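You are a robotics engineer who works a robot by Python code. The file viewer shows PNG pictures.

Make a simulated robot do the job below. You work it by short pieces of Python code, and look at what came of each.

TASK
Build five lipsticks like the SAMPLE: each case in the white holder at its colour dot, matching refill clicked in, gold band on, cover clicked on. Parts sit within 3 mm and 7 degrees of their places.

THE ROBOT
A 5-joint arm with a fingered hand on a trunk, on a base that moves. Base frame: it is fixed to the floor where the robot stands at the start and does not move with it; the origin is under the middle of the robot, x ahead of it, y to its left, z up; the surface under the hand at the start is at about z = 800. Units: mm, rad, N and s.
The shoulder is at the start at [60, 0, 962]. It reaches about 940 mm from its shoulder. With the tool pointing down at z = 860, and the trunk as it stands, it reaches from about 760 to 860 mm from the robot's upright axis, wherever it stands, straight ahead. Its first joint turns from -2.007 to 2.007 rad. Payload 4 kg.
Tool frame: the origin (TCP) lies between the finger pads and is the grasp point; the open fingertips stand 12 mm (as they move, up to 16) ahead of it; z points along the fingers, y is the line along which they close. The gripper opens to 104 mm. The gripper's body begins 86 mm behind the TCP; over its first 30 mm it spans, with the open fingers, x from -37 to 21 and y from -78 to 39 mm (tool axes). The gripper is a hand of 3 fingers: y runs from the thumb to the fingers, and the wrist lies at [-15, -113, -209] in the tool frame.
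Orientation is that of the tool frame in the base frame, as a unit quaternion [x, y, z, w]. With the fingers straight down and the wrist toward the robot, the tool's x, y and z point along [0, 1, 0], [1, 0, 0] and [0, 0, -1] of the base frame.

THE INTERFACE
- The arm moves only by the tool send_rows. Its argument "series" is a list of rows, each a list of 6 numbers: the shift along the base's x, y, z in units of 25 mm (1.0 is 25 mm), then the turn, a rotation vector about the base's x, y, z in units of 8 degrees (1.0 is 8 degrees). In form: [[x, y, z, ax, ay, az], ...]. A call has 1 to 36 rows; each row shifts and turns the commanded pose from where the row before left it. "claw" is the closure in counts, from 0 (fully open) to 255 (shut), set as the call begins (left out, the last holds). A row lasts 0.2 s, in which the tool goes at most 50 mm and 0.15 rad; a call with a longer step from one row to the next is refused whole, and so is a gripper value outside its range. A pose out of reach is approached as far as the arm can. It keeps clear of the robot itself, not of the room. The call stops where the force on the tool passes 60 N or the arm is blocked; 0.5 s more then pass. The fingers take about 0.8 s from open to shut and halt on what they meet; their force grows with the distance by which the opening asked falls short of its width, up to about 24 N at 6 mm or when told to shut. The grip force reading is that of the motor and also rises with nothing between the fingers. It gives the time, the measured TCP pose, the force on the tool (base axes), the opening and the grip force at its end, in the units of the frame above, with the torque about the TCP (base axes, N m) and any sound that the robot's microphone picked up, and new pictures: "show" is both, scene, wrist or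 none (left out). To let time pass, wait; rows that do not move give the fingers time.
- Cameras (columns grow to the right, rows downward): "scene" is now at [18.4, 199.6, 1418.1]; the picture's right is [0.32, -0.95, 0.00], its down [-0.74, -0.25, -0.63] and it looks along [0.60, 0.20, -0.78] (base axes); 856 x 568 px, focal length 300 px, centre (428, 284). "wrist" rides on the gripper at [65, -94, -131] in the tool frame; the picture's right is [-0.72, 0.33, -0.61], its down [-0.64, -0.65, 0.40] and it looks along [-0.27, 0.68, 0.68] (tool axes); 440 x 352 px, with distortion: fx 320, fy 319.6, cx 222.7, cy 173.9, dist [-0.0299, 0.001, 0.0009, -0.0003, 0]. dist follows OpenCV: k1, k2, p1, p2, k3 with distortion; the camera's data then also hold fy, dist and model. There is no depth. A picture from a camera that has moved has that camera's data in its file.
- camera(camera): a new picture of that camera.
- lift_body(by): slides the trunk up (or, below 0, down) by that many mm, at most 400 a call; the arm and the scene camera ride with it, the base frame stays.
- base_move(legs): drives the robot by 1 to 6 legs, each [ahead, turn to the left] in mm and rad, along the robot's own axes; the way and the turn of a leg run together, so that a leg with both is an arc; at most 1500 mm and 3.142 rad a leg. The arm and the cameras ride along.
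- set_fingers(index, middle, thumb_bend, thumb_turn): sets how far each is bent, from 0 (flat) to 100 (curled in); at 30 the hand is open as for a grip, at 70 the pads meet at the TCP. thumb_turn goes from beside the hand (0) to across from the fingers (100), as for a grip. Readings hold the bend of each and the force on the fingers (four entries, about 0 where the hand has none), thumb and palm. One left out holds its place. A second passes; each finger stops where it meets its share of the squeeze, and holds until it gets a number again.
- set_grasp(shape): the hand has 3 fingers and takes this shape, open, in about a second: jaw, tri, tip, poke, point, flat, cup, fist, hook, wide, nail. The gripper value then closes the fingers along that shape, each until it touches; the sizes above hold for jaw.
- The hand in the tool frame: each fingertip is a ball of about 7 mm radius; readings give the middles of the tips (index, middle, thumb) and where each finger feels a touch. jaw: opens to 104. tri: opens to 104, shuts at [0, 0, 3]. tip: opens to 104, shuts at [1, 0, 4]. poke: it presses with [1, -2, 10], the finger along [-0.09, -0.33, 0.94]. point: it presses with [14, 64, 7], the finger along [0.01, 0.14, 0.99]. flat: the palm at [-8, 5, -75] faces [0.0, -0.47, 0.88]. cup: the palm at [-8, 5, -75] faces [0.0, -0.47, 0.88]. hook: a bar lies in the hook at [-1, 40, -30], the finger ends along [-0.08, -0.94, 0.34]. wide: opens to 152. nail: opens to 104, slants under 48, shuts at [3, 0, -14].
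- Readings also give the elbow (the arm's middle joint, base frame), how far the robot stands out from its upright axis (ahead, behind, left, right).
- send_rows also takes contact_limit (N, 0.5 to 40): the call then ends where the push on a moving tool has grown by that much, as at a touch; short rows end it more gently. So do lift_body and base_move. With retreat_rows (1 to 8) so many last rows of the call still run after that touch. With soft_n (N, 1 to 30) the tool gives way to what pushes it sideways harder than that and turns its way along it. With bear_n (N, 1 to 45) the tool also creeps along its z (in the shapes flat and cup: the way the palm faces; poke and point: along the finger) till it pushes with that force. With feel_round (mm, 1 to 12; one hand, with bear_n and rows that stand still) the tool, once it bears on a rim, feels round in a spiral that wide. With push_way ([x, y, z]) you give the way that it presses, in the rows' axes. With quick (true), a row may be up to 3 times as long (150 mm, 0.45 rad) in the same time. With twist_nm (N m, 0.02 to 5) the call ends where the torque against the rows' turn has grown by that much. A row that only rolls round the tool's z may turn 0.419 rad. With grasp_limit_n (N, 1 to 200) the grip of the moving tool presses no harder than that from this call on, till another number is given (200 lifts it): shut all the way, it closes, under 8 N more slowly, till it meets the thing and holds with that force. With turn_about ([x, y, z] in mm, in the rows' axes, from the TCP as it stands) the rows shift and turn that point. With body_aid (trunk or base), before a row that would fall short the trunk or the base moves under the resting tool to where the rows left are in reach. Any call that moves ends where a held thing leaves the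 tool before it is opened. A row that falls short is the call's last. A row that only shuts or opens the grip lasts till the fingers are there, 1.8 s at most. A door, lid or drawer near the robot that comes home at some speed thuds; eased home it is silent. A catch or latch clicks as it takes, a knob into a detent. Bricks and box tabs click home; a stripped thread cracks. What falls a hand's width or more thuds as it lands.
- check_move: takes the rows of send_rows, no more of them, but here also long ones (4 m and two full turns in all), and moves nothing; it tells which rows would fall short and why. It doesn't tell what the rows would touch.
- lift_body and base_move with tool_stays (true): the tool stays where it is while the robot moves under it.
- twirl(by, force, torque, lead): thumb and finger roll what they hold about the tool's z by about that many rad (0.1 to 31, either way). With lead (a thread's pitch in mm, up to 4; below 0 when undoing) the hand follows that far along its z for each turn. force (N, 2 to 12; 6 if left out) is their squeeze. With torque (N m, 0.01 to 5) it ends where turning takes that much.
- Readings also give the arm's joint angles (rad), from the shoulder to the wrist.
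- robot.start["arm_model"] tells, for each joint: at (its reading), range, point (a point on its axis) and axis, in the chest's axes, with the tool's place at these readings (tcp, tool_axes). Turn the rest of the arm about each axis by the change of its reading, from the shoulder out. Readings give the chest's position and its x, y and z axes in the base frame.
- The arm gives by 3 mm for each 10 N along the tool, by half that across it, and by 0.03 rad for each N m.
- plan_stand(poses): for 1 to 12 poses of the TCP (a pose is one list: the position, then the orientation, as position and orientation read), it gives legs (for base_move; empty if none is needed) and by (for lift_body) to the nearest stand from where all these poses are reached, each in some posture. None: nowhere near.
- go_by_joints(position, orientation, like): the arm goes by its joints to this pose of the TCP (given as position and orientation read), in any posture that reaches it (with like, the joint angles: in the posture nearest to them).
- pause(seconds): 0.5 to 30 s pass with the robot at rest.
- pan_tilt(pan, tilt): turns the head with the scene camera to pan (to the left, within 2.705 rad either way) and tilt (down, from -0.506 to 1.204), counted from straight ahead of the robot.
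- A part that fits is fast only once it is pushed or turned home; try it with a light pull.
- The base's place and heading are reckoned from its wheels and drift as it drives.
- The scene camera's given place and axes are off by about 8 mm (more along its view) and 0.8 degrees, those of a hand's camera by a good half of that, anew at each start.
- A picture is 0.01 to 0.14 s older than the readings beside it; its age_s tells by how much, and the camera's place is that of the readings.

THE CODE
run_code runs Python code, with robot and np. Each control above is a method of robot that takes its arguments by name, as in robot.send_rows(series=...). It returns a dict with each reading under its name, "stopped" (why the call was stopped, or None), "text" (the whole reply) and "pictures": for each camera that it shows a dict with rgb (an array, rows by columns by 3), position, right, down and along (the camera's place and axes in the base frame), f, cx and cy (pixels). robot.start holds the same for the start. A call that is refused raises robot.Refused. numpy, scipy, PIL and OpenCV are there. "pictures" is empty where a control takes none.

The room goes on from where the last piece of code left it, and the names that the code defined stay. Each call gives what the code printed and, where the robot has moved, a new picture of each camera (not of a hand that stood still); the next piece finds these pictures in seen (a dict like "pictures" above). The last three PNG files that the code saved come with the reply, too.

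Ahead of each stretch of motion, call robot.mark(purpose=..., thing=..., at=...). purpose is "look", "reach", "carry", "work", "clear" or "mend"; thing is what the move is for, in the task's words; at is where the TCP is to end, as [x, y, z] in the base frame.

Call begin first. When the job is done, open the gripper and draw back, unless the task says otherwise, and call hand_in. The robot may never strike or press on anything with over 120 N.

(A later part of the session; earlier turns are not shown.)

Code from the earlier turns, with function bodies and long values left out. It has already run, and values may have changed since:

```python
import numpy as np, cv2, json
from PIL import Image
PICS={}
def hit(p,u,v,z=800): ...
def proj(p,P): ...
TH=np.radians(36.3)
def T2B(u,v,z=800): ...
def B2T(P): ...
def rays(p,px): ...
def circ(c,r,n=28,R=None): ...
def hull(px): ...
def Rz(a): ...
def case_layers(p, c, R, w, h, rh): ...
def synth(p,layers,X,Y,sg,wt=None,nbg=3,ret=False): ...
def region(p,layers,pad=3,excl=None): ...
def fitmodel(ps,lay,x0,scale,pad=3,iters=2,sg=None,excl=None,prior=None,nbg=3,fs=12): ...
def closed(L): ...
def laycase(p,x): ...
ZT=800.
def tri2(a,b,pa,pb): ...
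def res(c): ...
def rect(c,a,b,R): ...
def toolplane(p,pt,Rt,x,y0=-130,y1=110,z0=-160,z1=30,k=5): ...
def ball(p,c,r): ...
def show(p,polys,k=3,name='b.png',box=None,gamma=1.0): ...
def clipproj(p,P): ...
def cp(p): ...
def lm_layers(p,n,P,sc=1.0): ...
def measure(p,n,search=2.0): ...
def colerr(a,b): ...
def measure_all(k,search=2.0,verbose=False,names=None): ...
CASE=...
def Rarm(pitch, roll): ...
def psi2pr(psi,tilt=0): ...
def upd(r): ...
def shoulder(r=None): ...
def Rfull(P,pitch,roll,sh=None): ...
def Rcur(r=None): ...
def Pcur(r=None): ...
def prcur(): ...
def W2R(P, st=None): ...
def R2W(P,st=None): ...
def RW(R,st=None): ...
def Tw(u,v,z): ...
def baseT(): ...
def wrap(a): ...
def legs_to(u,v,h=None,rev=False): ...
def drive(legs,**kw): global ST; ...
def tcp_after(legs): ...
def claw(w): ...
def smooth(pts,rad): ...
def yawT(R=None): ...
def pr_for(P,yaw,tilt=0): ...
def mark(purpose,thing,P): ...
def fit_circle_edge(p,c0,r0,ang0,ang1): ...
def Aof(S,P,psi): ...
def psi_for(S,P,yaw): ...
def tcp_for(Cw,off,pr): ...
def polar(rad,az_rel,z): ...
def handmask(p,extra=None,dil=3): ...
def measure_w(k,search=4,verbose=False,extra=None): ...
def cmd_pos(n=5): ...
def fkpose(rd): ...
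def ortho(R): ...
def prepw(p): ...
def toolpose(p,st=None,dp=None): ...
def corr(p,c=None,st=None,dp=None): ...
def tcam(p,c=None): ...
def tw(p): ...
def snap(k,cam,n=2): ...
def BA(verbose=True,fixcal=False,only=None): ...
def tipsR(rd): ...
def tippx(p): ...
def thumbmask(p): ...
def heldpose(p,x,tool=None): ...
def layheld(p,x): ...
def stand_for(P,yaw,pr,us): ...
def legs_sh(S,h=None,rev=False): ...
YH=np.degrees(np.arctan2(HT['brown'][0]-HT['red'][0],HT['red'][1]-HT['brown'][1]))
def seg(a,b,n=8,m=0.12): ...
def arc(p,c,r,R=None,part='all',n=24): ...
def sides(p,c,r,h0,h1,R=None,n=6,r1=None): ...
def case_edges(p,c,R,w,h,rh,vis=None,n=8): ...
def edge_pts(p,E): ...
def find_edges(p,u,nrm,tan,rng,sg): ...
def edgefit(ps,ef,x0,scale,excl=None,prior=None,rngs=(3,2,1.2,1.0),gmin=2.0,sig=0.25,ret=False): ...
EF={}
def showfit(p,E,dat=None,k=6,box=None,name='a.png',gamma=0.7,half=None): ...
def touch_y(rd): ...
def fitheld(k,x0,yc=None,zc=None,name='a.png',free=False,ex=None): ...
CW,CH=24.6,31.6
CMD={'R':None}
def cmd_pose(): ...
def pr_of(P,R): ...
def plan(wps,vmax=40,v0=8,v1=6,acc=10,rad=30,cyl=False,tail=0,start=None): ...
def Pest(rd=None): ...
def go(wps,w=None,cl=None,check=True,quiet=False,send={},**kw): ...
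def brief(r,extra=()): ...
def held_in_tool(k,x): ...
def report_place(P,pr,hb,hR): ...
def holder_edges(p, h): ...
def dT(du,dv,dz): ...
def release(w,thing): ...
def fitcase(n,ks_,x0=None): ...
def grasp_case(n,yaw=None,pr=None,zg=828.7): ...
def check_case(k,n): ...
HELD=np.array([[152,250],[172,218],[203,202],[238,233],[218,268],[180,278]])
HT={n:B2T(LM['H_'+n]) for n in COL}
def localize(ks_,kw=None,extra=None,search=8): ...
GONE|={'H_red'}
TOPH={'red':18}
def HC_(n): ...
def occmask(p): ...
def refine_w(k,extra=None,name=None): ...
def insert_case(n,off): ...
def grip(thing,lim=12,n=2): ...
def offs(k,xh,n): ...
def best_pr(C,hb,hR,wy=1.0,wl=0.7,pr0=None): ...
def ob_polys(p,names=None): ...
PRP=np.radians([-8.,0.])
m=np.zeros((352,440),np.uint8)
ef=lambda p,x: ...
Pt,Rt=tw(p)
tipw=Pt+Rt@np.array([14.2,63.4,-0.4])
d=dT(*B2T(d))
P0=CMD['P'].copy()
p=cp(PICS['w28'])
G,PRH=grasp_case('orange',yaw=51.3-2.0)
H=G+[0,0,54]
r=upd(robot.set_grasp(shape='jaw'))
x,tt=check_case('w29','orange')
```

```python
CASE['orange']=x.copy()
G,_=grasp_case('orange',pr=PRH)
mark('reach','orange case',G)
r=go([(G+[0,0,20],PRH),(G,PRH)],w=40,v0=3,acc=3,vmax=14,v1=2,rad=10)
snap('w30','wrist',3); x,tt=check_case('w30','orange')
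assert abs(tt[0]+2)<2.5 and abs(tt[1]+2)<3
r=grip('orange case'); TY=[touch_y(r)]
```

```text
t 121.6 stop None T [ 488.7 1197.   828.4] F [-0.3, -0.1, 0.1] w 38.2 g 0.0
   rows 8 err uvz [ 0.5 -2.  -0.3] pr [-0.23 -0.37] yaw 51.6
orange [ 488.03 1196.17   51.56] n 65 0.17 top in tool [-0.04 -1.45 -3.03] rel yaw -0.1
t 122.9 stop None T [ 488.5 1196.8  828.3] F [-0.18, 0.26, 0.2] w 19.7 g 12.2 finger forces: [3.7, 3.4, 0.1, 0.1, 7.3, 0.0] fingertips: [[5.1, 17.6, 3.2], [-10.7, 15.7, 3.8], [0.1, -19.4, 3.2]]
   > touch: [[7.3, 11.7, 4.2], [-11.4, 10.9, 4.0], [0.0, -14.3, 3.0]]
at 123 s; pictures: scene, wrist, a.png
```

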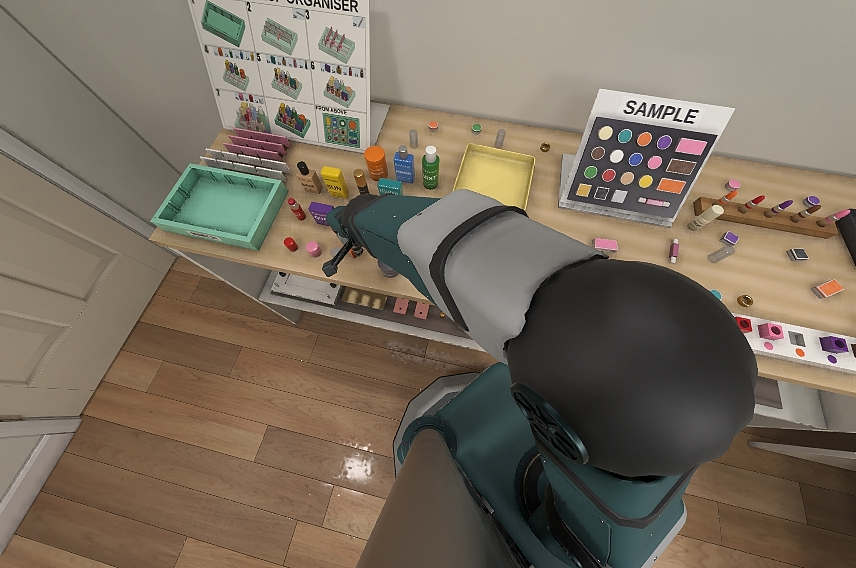

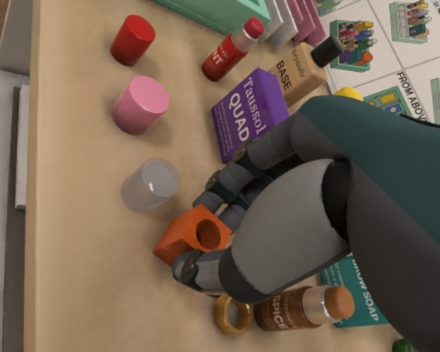

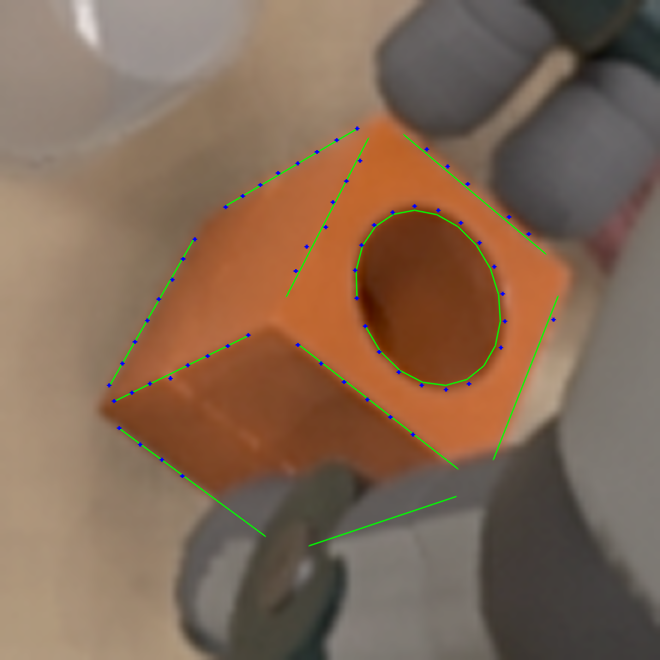

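```python
P2=polar(400,91,905)
mark('carry','orange case',P2)
r=go([(CMD['P']+[0,0,76],None),(P2,PRH)],rad=32,cyl=True,vmax=36); TY.append(touch_y(r))
snap('w31','wrist',3); xh=fitheld('w31',(0,np.mean(TY),tt[2],0,0,-1),name=None); snap('s22','scene',3)
S=stand_for(HT['orange']+[1.5,0,0],YH-xh[5],PRH,95); print(S)
lg=legs_sh(S,None,False); print(lg,B2T(R2W(tcp_after(lg))))
p=cp(PICS['s22']); c=proj(p,T2B(560.,1210.,830)).astype(int); show(p,ob_polys(p),k=8,box=(c[0]-85,c[1]-75,c[0]+85,c[1]+60),name='b.png')
mark('carry','orange case',tcp_after(lg))
r=drive(lg); TY.append(touch_y(r))
```

```text
t 125.5 stop None T [ 383.3 1051.5  905.8] F [0.0, 0.1, -0.6] w 19.5 g 12.5
   > touch: [[5.6, 11.5, 4.2], [-11.2, 11.5, 3.7], [-0.2, -14.1, 3.4]]
   rows 10 err uvz [ 0.9 -1.   0.8] pr [ 0.12 -0.55] yaw 50.57
held [-0.79 -1.44 -3.6   1.74  0.14 -2.37 24.64 31.63] n 62 rms 0.19
[ 95.         259.67864116]
base to [ 95. 320.] -89.6
[[0.0, -0.8910965635893306], [453.1896433509811, 0.0]] [493.82473999 267.92116153 905.0796    ]
t 130.7 stop None T [500.9 285.3 906.2] F [0.2, 1.0, -0.9] w 18.5 g 12.1 robot x, y, heading: [-104.3, 312.7, -0.887] stands out: [286.0, 286.0, 455.0, 326.0]
   > touch: [[5.9, 11.4, 4.4], [-9.9, 11.2, 4.7], [-0.3, -13.7, 2.5]]
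base [ 99.4 328.7 -88.4]
at 131 s; pictures: scene, wrist, b.png
```

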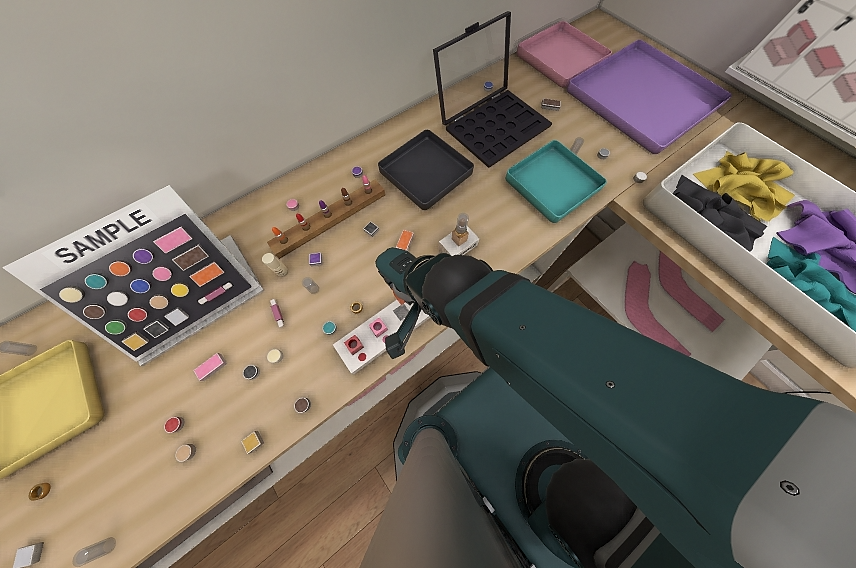

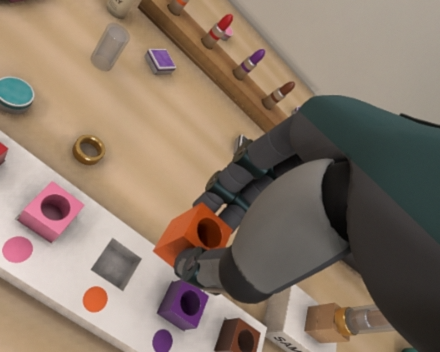

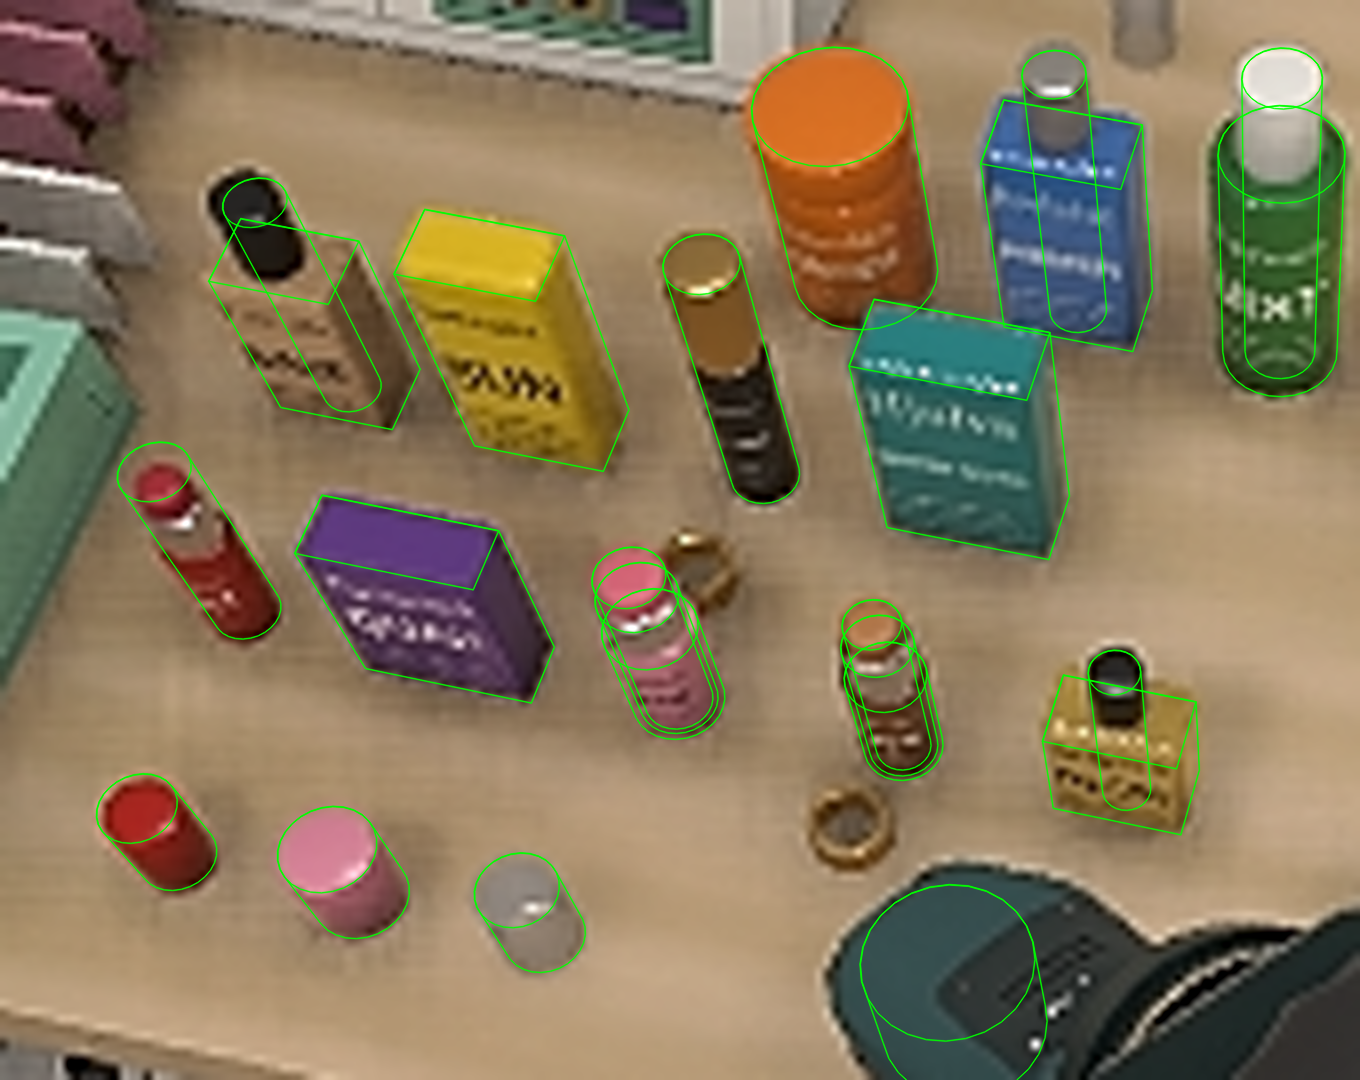

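```python
snap('s23','scene',4); snap('w32','wrist',4)
localize('s23','w32',HELD,search=10); refine_w('w32',HELD); print(TY)
xh=fitheld('w32',(-0.5,np.mean(TY),-3.2,0,0,-2),name=None); hb,hR=held_in_tool('w32',xh)
PRH=best_pr(HC_('orange'),hb,hR,pr0=PRH); print(np.degrees(PRH))
G=tcp_for(HC_('orange')+[0,0,3.5],hb,PRH); report_place(G,PRH,hb,hR)
mark('carry','orange case',G-[0,0,17])
r=go([(G+[0,0,25],PRH),(G,PRH)],vmax=18,v1=2,acc=4,rad=12); TY.append(touch_y(r))
snap('w33','wrist',4); refine_w('w33',HELD)
xh=fitheld('w33',(xh[0],np.mean(TY),-3.2,*xh[3:6])); off=offs('w33',xh,'orange')
```

```text
scene [-0.05  0.48 -8.88  0.91 -0.28 -0.32] wrist [ 4.99  1.19 -6.28 -0.33  0.57  0.06] sd [0.33 0.31 0.44 0.05 0.06 0.05]
stand 8 [-9.89  7.05 -2.  ] [0.2  0.34 0.02]
{'s23': (13, 0.09), 'w32': (3, 0.05, [-0.0, -0.1, -0.1])}
z pans 813.23 z holder 822.21 z sockets 831.83
base [ 99.7 325.5 -89. ] shoulder [100.7 265.5 961.1]
dp [ 0.38  0.15 -1.09 -0.01  0.01  0.02] n 111 med 0.07
[np.float64(-1.5), np.float64(-1.2999999999999998), np.float64(-1.1999999999999993)]
held [-0.38 -1.48 -3.53  0.77  0.98 -2.09 24.63 31.63] n 61 rms 0.2
[ 0.87565248 -1.10505988]
part yaw 0.49 axis lean u,v deg [ 0.17 -0.38]
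t 132.3 stop None T [492.5 292.6 853.8] F [-0.2, -0.2, -0.8] w 18.3 g 11.9
   > touch: [[6.7, 12.7, 3.7], [-10.2, 10.5, 3.6], [0.1, -13.7, 2.6]]
   rows 7 err uvz [-0.5  1.1  0.7] pr [ 0.85 -1.44] yaw 3.04
dp [ 0.28 -0.52 -0.33  0.01  0.03 -0.01] n 76 med 0.1
held [ 0.15 -1.46 -3.16  2.28  1.01 -1.95 24.65 31.62] n 47 rms 0.27
bottom - pocket [-1.07  2.29  3.71] lean [ 1.09 -2.24] yaw 1.01
at 132 s; pictures: scene, wrist, a.png
```

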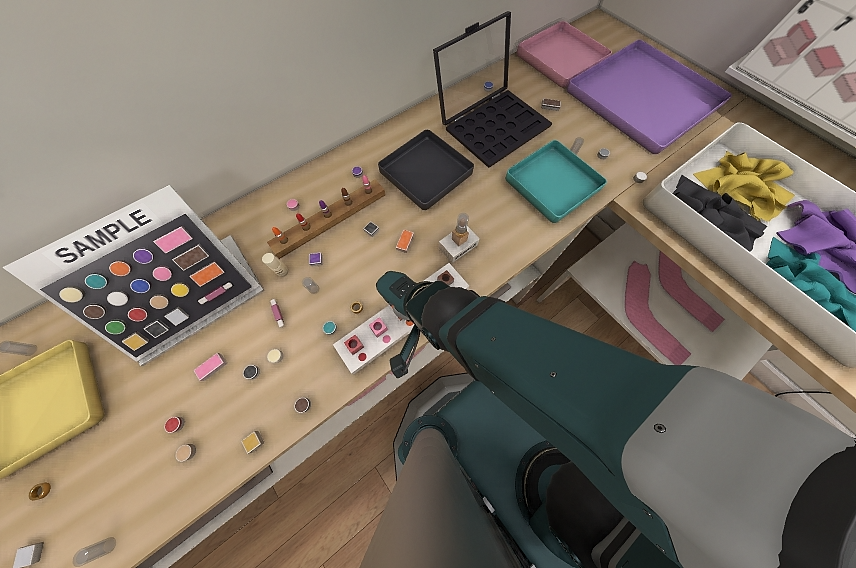

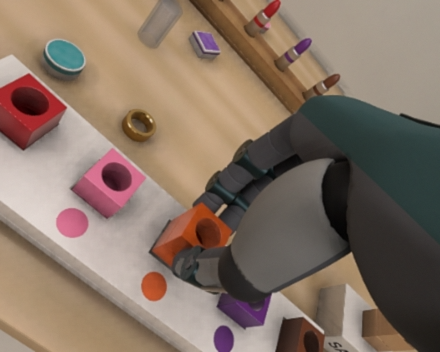

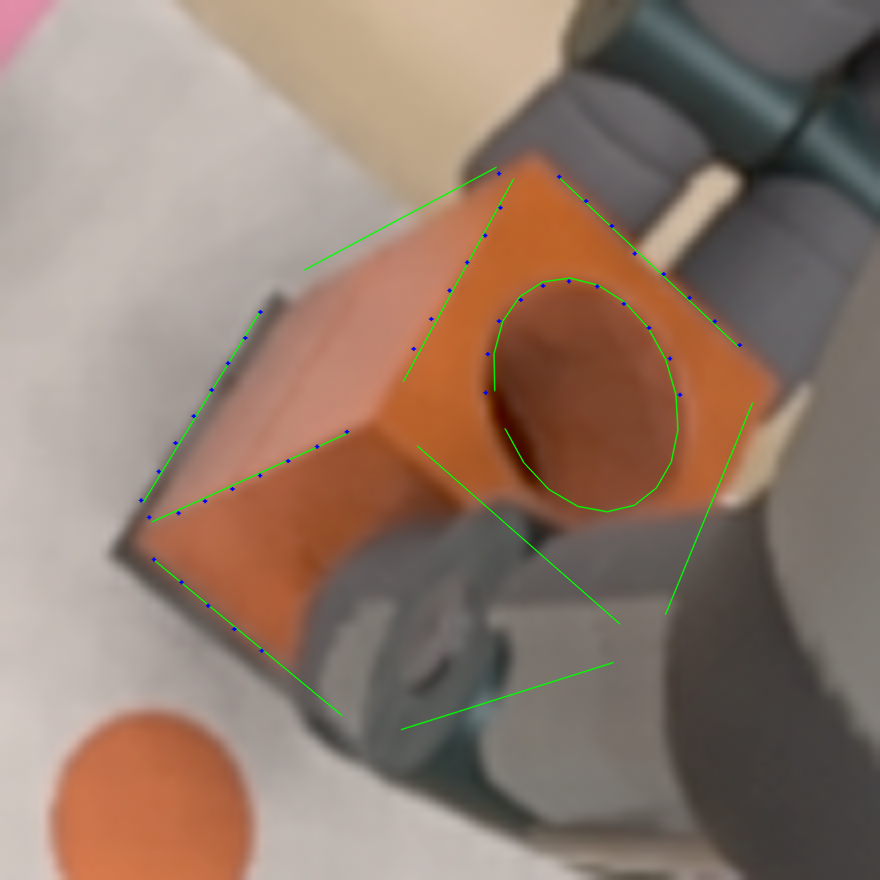

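```python
Pt,Rt=tw(PICS['w33']); off=B2T(Pt+Rt@hb-HC_('orange')); print(off)
p=cp(PICS['w33']); showfit(p,case_edges(p,Pt+Rt@hb,Rt@hR,CW,CH,8.1),k=8,half=55)
assert np.abs(off[:2]).max()<1.8
r=insert_case('orange',off)
```

```text
[-0.58118393  0.67660534  4.0543987 ]
t 134.2 stop stopped in row 6: the force on the tool changed by as much as was asked; the commanded pose now lies on the row's line, as far along as the tool got T [493.3 291.3 835. ] F [-0.1, -0.2, 0.8] w 18.9 g 11.7
   > touch: [[6.1, 10.9, 4.4], [-9.3, 11.1, 3.1], [-1.0, -13.7, 3.3]]
   > stopped in row 6: the force on the tool changed by as much as was asked; the commanded pose now lies on the row's line, as far along as the tool got
   rows 6 err uvz [-0.2  0.5  1.5] pr [ 0.8  -1.03] yaw 2.42
depth 13.8
at 134 s; pictures: scene, wrist, a.png
```

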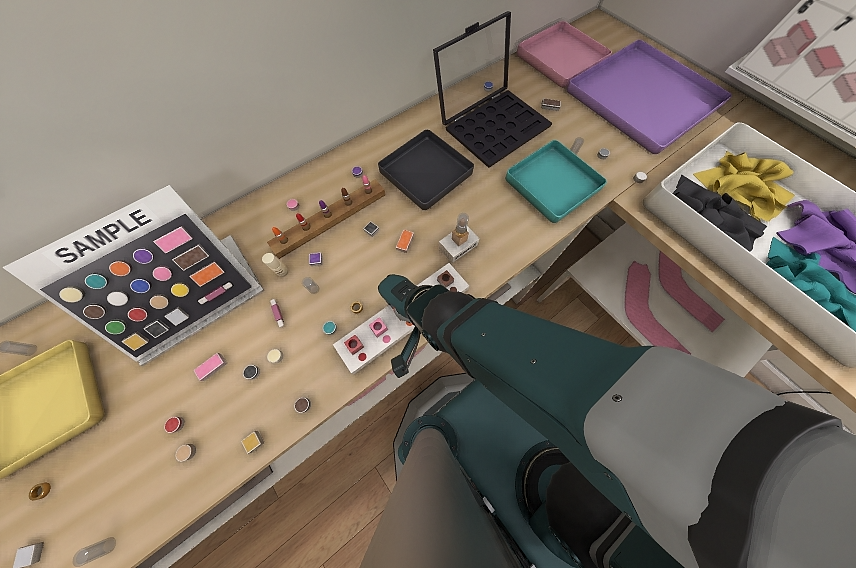

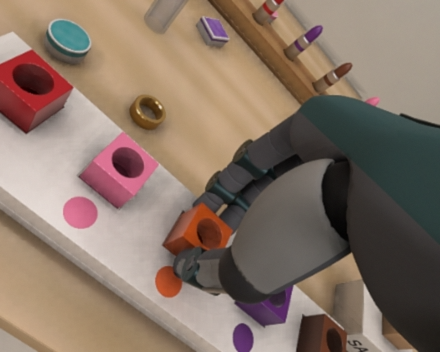

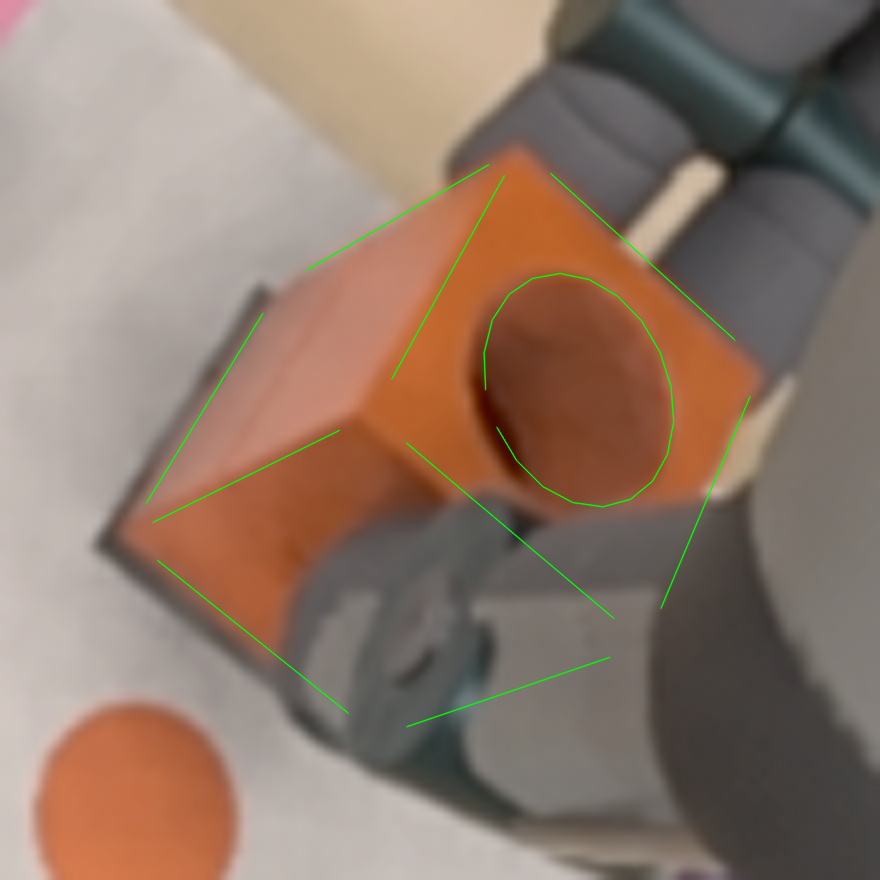

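```python
TOPH['orange']=18; GONE.add('H_orange')
def triang(obs):
    A=np.zeros((3,3)); b=np.zeros(3)
    for k,px in obs:
        p=cp(PICS[k]); d=rays(p,px)[0]; Q=np.eye(3)-np.outer(d,d); A+=Q; b+=Q@p['position']
    return B2T(np.linalg.solve(A,b))
def ring_lines(p,c,r,zs): return [proj(p,circ(T2B(c[0],c[1],z),r)) for z in zs]
RACK=['orange','red','purple','brown','pink']
# rectified side view of the rack on the plane u=const
def sideview(p,u,v0,v1,z0,z1,k=5):
    V,Z=np.meshgrid(np.arange(v1,v0,-1/k),np.arange(z1,z0,-1/k)); P=T2B(V*0+u,V,Z); px=proj(p,P).astype(np.float32)
    o=cv2.remap(p['rgb'],px[...,0],px[...,1],cv2.INTER_CUBIC)
    for v in range(int(np.ceil(v0/20))*20,int(v1),20): x=int((v1-v)*k); cv2.line(o,(x,0),(x,10),(0,0,255),1); cv2.putText(o,str(v),(x+2,20),0,0.4,(0,0,255),1)
    for z in range(int(np.ceil(z0/10))*10,int(z1),10): y=int((z1-z)*k); cv2.line(o,(0,y),(o.shape[1],y),(0,0,255),1); cv2.putText(o,str(z),(2,y-2),0,0.4,(0,0,255),1)
    return o
print(triang([('w11',(20+1203/5,137/5)),('w32',(231,16)),('w23',(249,17.5)),('w14',(200,21))]))
Image.fromarray(np.vstack([sideview(cp(PICS[k]),786.,160,440,800,890,5) for k in ['w11','w14','w23']])).save('a.png')
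```

```text
[785.0209518  350.02018785 871.91334572]
at 134 s; pictures: a.png
```

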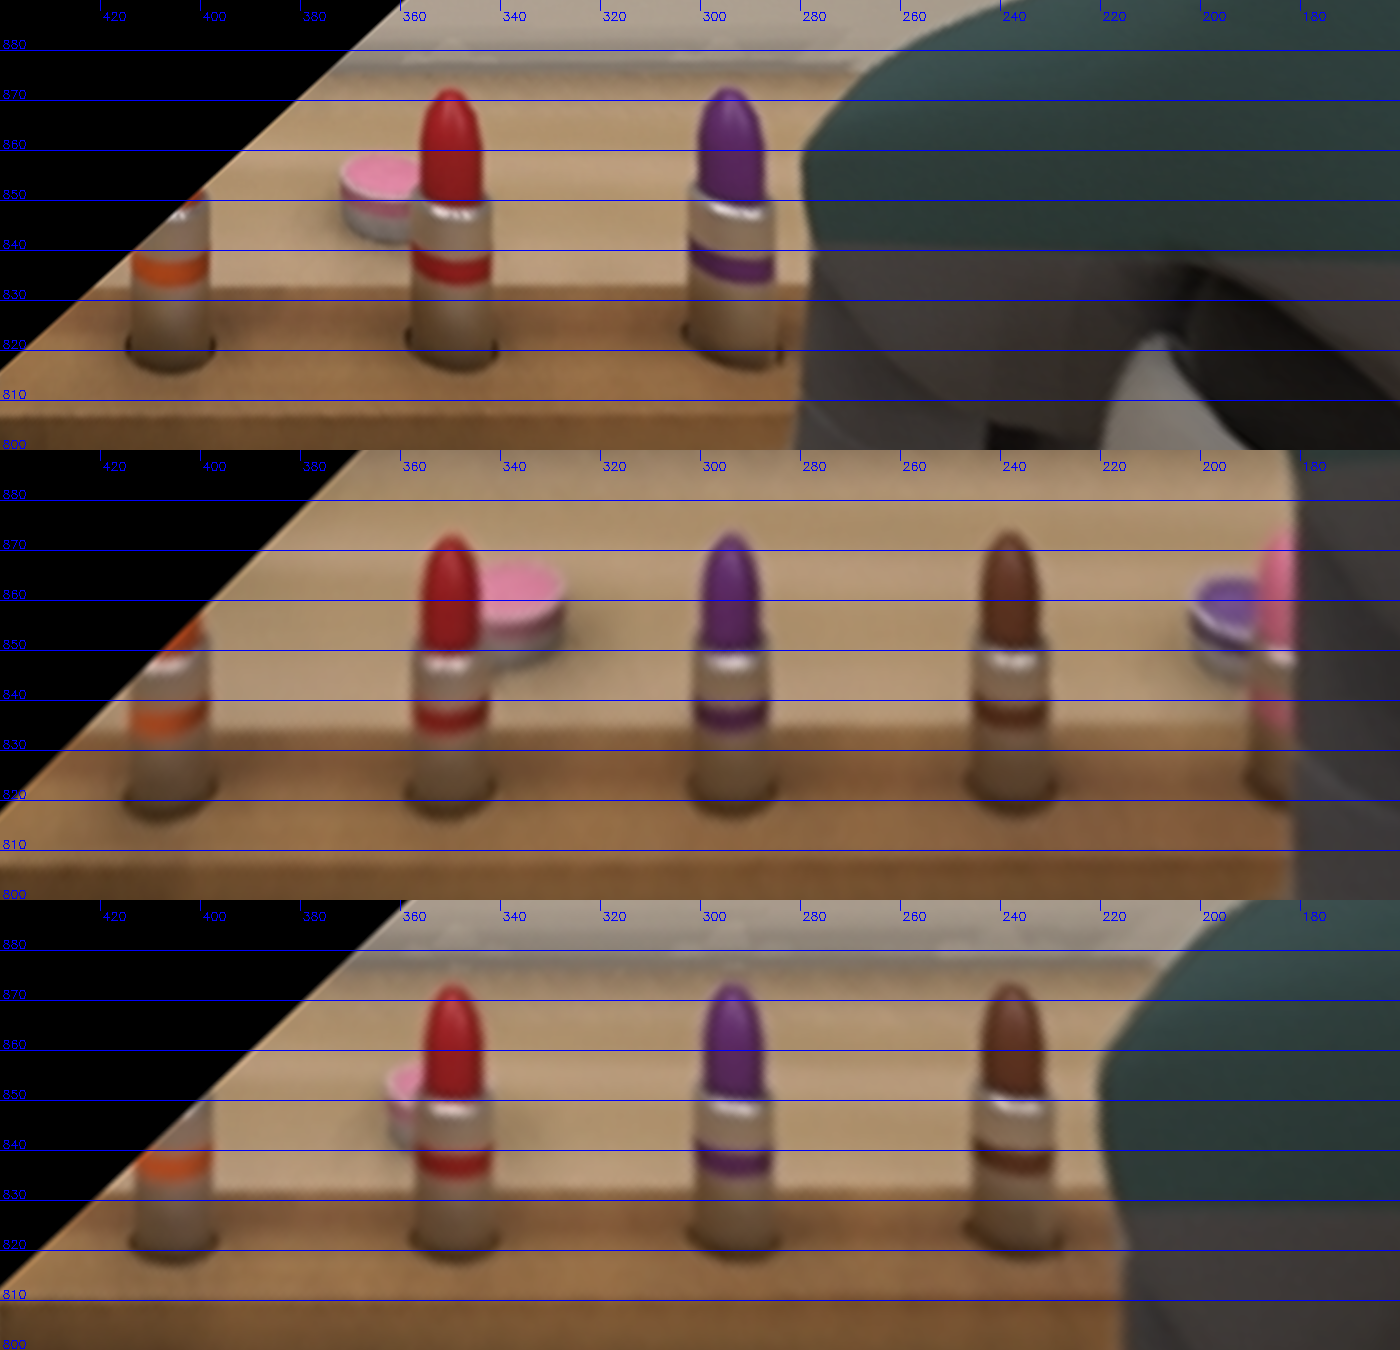

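```python
def ell_sil(p,c,r,L,R=None,n=22,amax=1.25):
    R=np.eye(3) if R is None else R; Sx=np.array([r,r,L]); e=((p['position']-c)@R)/Sx; d=np.linalg.norm(e); e=e/d
    up=np.array([0,0,1.])-e[2]*e; up/=np.linalg.norm(up); sd=np.cross(e,up); t=np.linspace(-amax,amax,n)[:,None]
    q=e/d+np.sqrt(1-1/d**2)*(np.cos(t)*up+np.sin(t)*sd); tg=-np.sin(t)*up+np.cos(t)*sd
    tg=(tg*Sx)@R.T
    return c+(q*Sx)@R.T, tg/np.linalg.norm(tg,axis=1,keepdims=True)
RF=dict(r=7.6,s0=-14.2,s1=-9.0,rb=6.0,L=19.5,zb=0.)
def refill_edges(p,c,R=None,g=None,low=None,stripe=True):
    # c: centre of the tube's top
    g=g or RF; R=np.eye(3) if R is None else R; a=R[:,2]
    E=[ell_sil(p,c+a*g['zb'],g['rb'],g['L'],R),arc(p,c,g['rb'],R,'near',8)]
    if stripe: E+=[arc(p,c+a*g['s0'],g['r'],R,'near',10),arc(p,c+a*g['s1'],g['r'],R,'near',10)]+sides(p,c,g['r'],g['s0'],g['s1'],R,3)
    if low: E+=sides(p,c,g['r'],low,g['s0']-1,R,8)
    return E
ksR=['w8','w9','w10','w11','w14','w15','w18','w19','w23','w24','w32','w33']
for k in ['w8','w9','w10','w14']:
    sv=dict(TOPH); TOPH.clear(); TOPH.update({} if k in('w8','w9') else {'red':18}); refine_w(k,HELD); TOPH.update(sv)
ps=[cp(PICS[k]) for k in ksR]; ex=[handmask(PICS[k],HELD) for k in ksR]
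def ef(p,x):
    g=dict(r=x[11],s0=x[12],s1=x[13],rb=x[14],L=x[15],zb=x[16]); E=[]
    for i in range(5): E+=refill_edges(p,T2B(x[2*i],x[2*i+1],x[10]),None,g)
    return E
x0=np.array([785.5,406,785.5,350,786,294,786.3,238,786.7,182,852.5,7.6,-14.2,-9,6,19.5,0])
x=edgefit(ps,ef,x0,[.5]*17,ex,lambda x:(x-x0)/2,rngs=(2,1.5,1)); print(x.round(2),EF['n'],EF['rms'],EF['sd'].round(2))
RK={n:T2B(x[2*i],x[2*i+1],x[10]) for i,n in enumerate(RACK)}; RF=dict(r=x[11],s0=x[12],s1=x[13],rb=x[14],L=x[15],zb=x[16])
showfit(ps[3],ef(ps[3],x),EF['dat'][3],k=8,box=(140,0,330,130),name='a.png')
Image.fromarray(np.hstack([sideview(cp(PICS[k]),560.,60,135,810,930,8) for k in ['w13','w14']])).save('b.png')
```

```text
dp [ 0.36  0.26  0.3  -0.02 -0.02  0.  ] n 138 med 0.05
dp [ 0.72  0.06 -0.34 -0.   -0.01 -0.03] n 104 med 0.06
dp [ 0.41 -0.39 -0.16  0.    0.01 -0.06] n 85 med 0.07
dp [ 0.07 -0.61 -0.82 -0.03  0.04 -0.07] n 180 med 0.07
[785.75 405.56 786.38 349.56 786.83 293.51 787.47 237.37 787.78 181.31
 851.49   7.85 -13.92  -9.21   5.79  11.67   8.64] 1618 0.14740578611515598 [0.1  0.03 0.08 0.03 0.08 0.03 0.1  0.03 0.14 0.05 0.05 0.02 0.05 0.05
 0.06 0.41 0.43]
at 134 s; pictures: a.png, b.png
```

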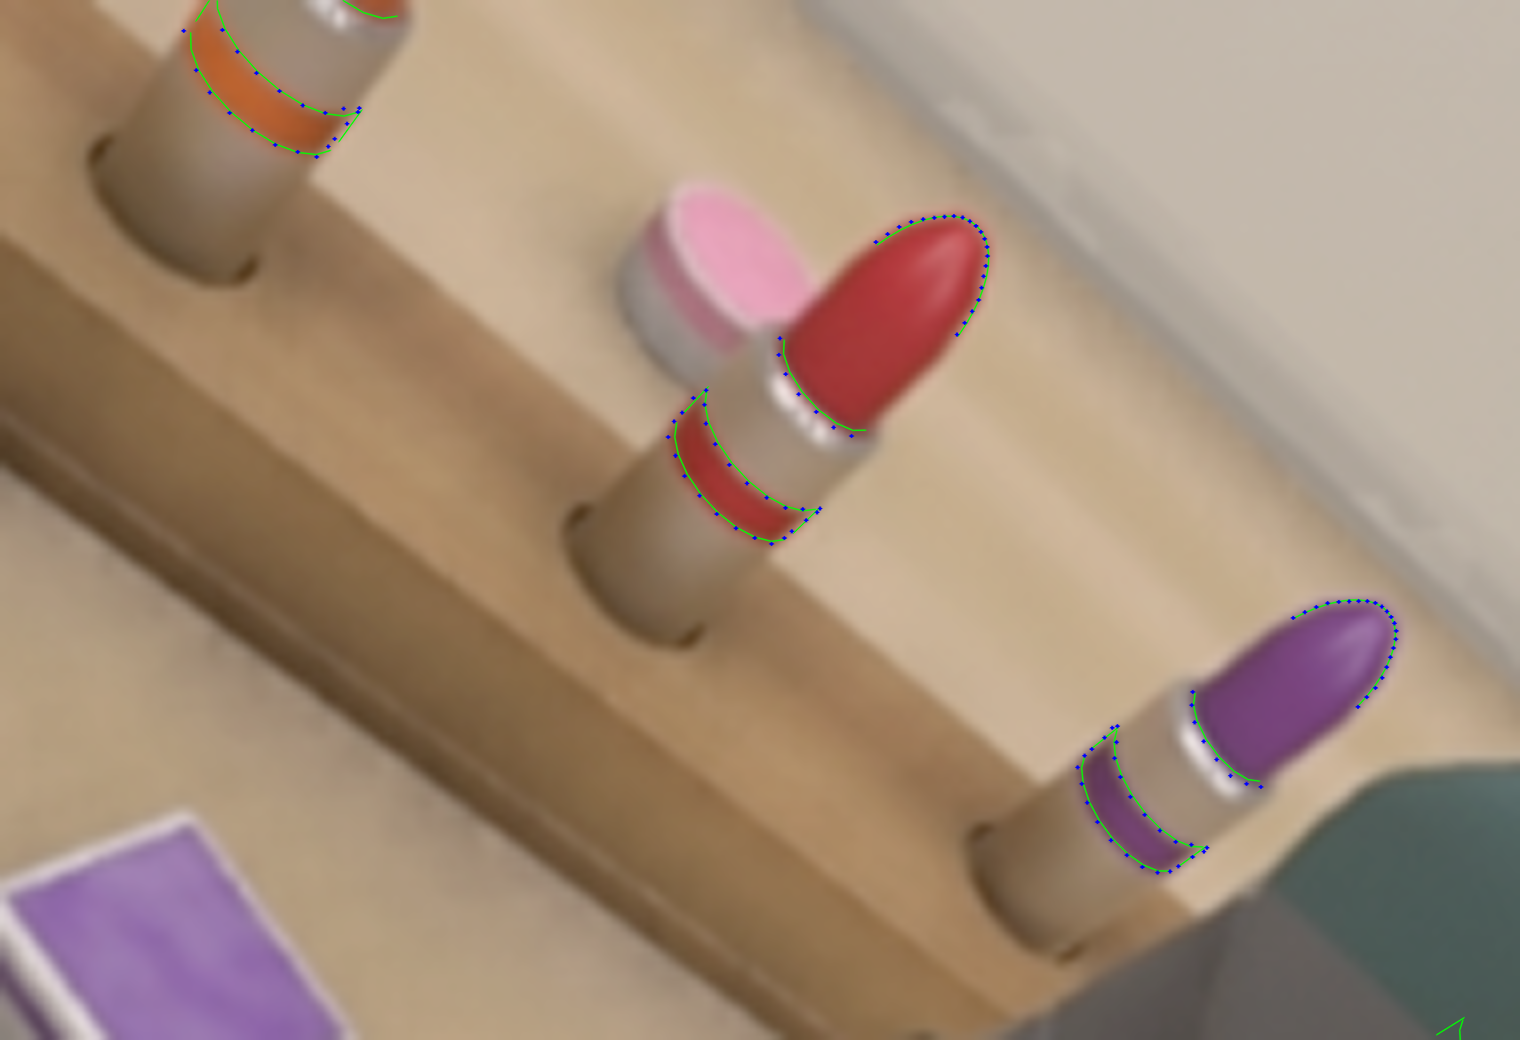

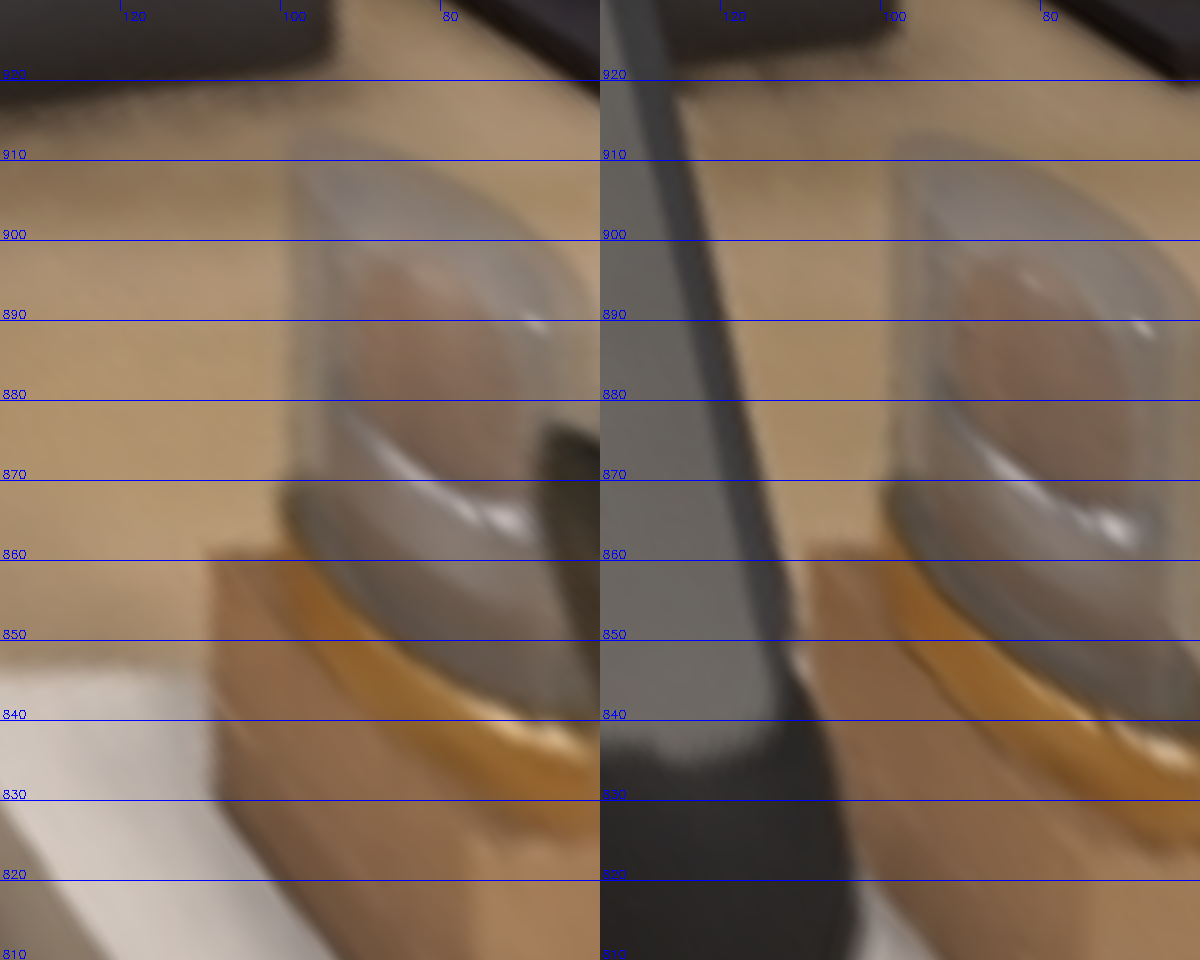

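```python
def cyl_edges(p,c,r,h0,h1,R=None,top='all',bot=True,side=True,n=16):
    R=np.eye(3) if R is None else R; E=[]
    if top: E.append(arc(p,c+R[:,2]*h1,r,R,top,n if top!='all' else int(n*1.6)))
    if bot: E.append(arc(p,c+R[:,2]*h0,r,R,'near',n))
    if side: E+=sides(p,c,r,h0,h1,R,max(2,int((h1-h0)/4)))
    return E
ksS=['w13','w14','w32']; ps=[cp(PICS[k]) for k in ksS]; ex=[handmask(PICS[k],HELD,1) for k in ksS]
def ef(p,x):
    c=T2B(x[0],x[1],x[2]); E=case_edges(p,c-[0,0,CH],Rz(TH+np.radians(YH)),CW,CH,8.1)[:-1]
    E+=cyl_edges(p,c,x[3],0,x[4],top='near')+cyl_edges(p,c,x[5],x[4]+3,x[6],top='far',bot=False)
    E+=refill_edges(p,c+[0,0,x[7]],stripe=False); return E
t=triang([('w13',(160+352/10,100+512/10)),('w14',(215+452/10,270+315/10))]); print(t)
t=triang([('w13',(160+385/10,100+705/10)),('w14',(215+415/10,270+485/10))]); print(t)
x0=np.array([t[0]+12.3,t[1]-12.3,t[2]+CH,11.8,8,11,51,24.5])
x=edgefit(ps,ef,x0,[.5]*8,ex,lambda x:(x-x0)/3,rngs=(3,2,1.5,1),gmin=1.0); print(x.round(2),EF['n'],EF['rms'],EF['sd'].round(2)); SAMPLE=x
showfit(ps[1],ef(ps[1],x),EF['dat'][1],k=10,box=(245,275,360,345),name='a.png')
ksB=['w14','w15','w23','w32','w33']; ps=[cp(PICS[k]) for k in ksB]
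def band_edges(p,c,R=None,g=None):
    g=g or BD; R=np.eye(3) if R is None else R
    return cyl_edges(p,c,g['r'],0,g['h'],R,top='far')+[arc(p,c+R[:,2]*g['h'],g['ri'],R,'near',12),arc(p,c,g['ri'],R,'far',8)]
t=triang([('w14',(53.7,142.7)),('w15',(73.5,75)),('w32',(88.7,150)),('w23',(132,169.5))]); print(t)
ef2=lambda p,x:band_edges(p,T2B(x[0],x[1],x[2]),None,dict(r=x[3],h=x[4],ri=x[5]))
x0=np.array([t[0],t[1],800,11.8,8,8.3]); x=edgefit(ps,ef2,x0,[.5]*6,None,lambda x:(x-x0)/2); print('band',x.round(2),EF['n'],EF['rms'],EF['sd'].round(2)); BX=x
showfit(ps[1],ef2(ps[1],x),EF['dat'][1],k=12,name='b.png')
ksC=['w8','w9','w10','w11','w14','w23','w24','w32']; ps=[cp(PICS[k]) for k in ksC]
t=triang([('w9',(243,108)),('w11',(72,141)),('w32',(110,46)),('w23',(139,61))]); print(t)
ef3=lambda p,x:cyl_edges(p,T2B(x[0],x[1],x[2]),x[3],0,x[4],top='far')
x0=np.array([t[0],t[1],800,11,43]); x=edgefit(ps,ef3,x0,[.5]*5,None,lambda x:(x-x0)/2,gmin=1.0); print('cover',x.round(2),EF['n'],EF['rms'],EF['sd'].round(2)); CX=x
showfit(ps[3],ef3(ps[3],x),EF['dat'][3],k=8,name='c.png')
```

```text
[487.84836196 190.31856402 935.84995987]
[544.69968907  94.7946292  814.40286345]
[557.    82.49 846.    11.8    8.    11.    51.    24.5 ] 305 0.32184129062233424 [0.26 0.38 0.4  0.09 0.39 0.05 0.39 0.22]
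[561.65744862 359.44314447 804.06477932]
band [561.48 359.62 799.88  11.93   9.24   8.77] 274 0.13560500209916643 [0.08 0.02 0.13 0.03 0.11 0.04]
[653.84106152 410.74595556 823.32479559]
cover [653.76 410.69 799.71  10.96  42.12] 397 0.11194283682749272 [0.06 0.02 0.07 0.02 0.07]
at 134 s; pictures: a.png, b.png, c.png
```

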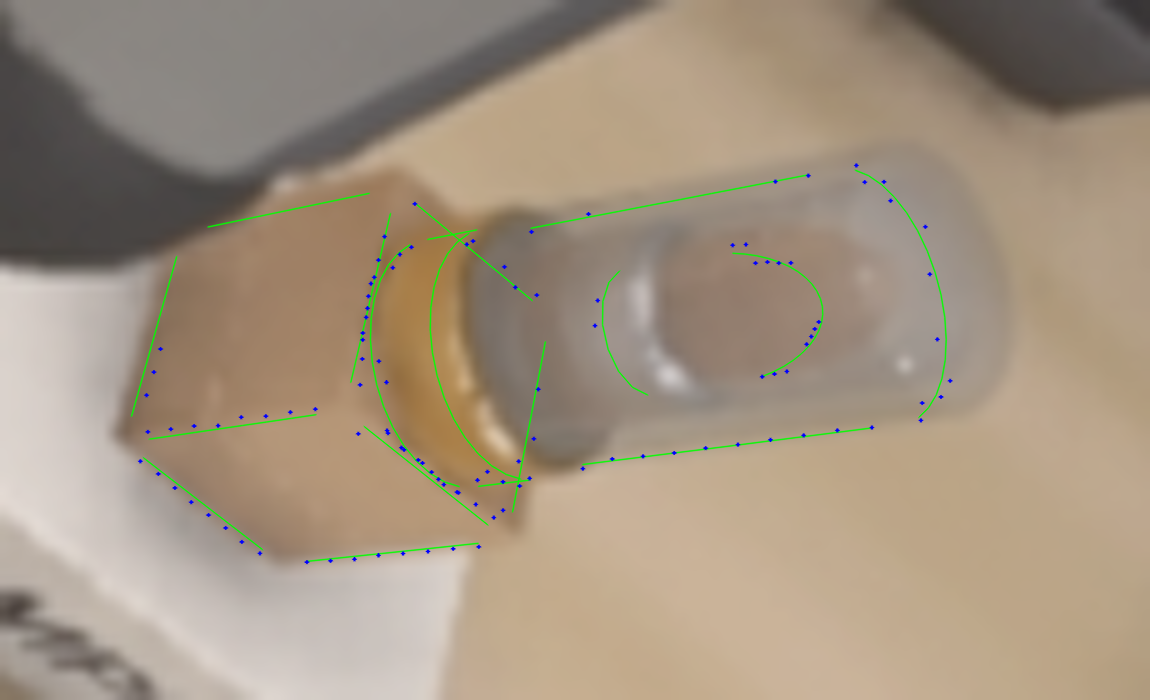

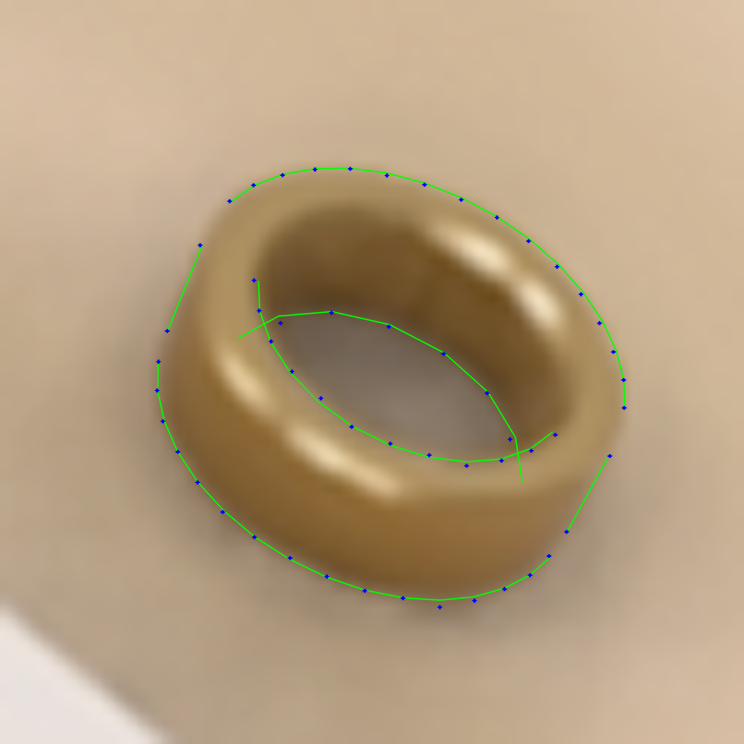

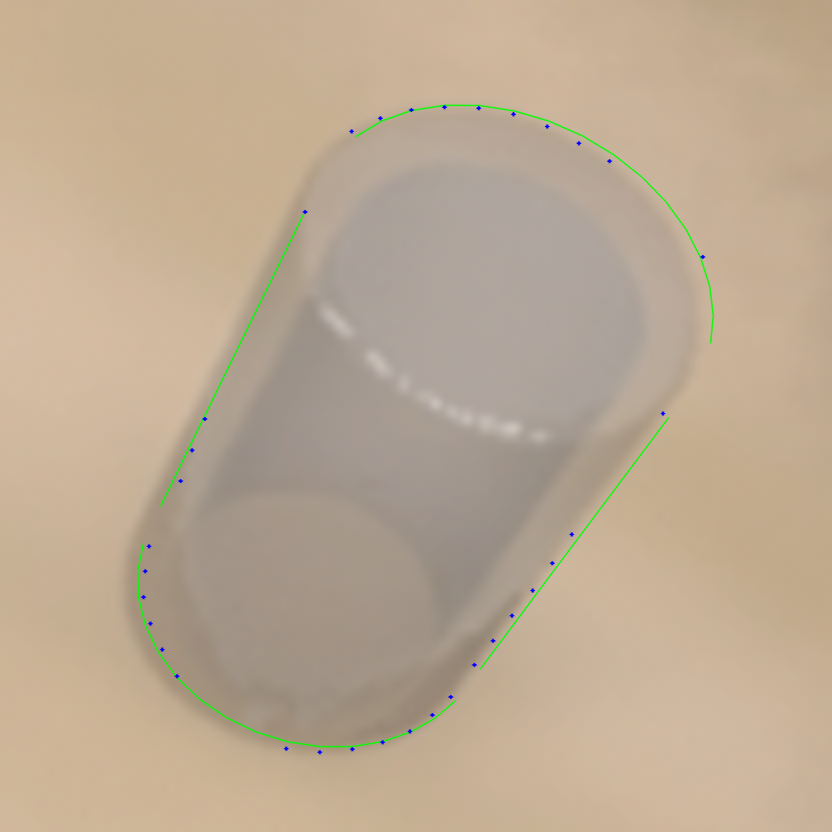

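```python
BD=dict(r=11.95,h=9.3,ri=8.7); CV=dict(r=11.0,h=42.1,ri=8.3)
ksS=['w13','w14','w32','s12','s23','s4']; ps=[cp(PICS[k]) for k in ksS]; ex=[handmask(PICS[k],HELD,1) if k[0]=='w' else None for k in ksS]
def ef(p,x):
    c=T2B(x[0],x[1],x[2]); E=case_edges(p,c-[0,0,CH],Rz(TH+np.radians(YH)),CW,CH,8.1,[True,True,False,False])[:-1]
    E+=cyl_edges(p,c,x[3],0,x[4],top='near')+cyl_edges(p,c,x[5],x[4]+3,x[6],top='far',bot=False)
    E+=refill_edges(p,c+[0,0,x[7]],stripe=False); return E
best=None
for z in [820,822,824]:
    q=B2T(hit(ps[1],215+415/10-0.5,270+485/10-0.5,z)); x0=np.array([q[0]+12.3,q[1]-12.3,z+CH,11.9,9.3,11,51.5,24.5])
    x=edgefit(ps,ef,x0,[.5]*8,ex,lambda x:(x-x0)/3,rngs=(2,2,1.5,1),gmin=1.0); print(x0.round(1),x.round(2),EF['n'],round(EF['rms'],3))
    if best is None or EF['rms']<best[0]: best=(EF['rms'],x,EF['dat'][1])
SAMPLE=best[1]
showfit(ps[1],ef(ps[1],SAMPLE),best[2],k=10,box=(245,275,360,345),name='a.png')
```

```text
[553.9  88.2 851.6  11.9   9.3  11.   51.5  24.5] [547.91  96.31 861.47  12.23  11.19  11.05  51.32  22.69] 881 0.199
[552.8  89.7 853.6  11.9   9.3  11.   51.5  24.5] [547.85  96.38 861.57  12.21  11.14  11.05  51.25  24.69] 888 0.189
[551.7  91.3 855.6  11.9   9.3  11.   51.5  24.5] [547.74  96.54 861.75  12.18  11.1   11.    52.99  25.44] 895 0.178
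at 134 s; pictures: a.png
```

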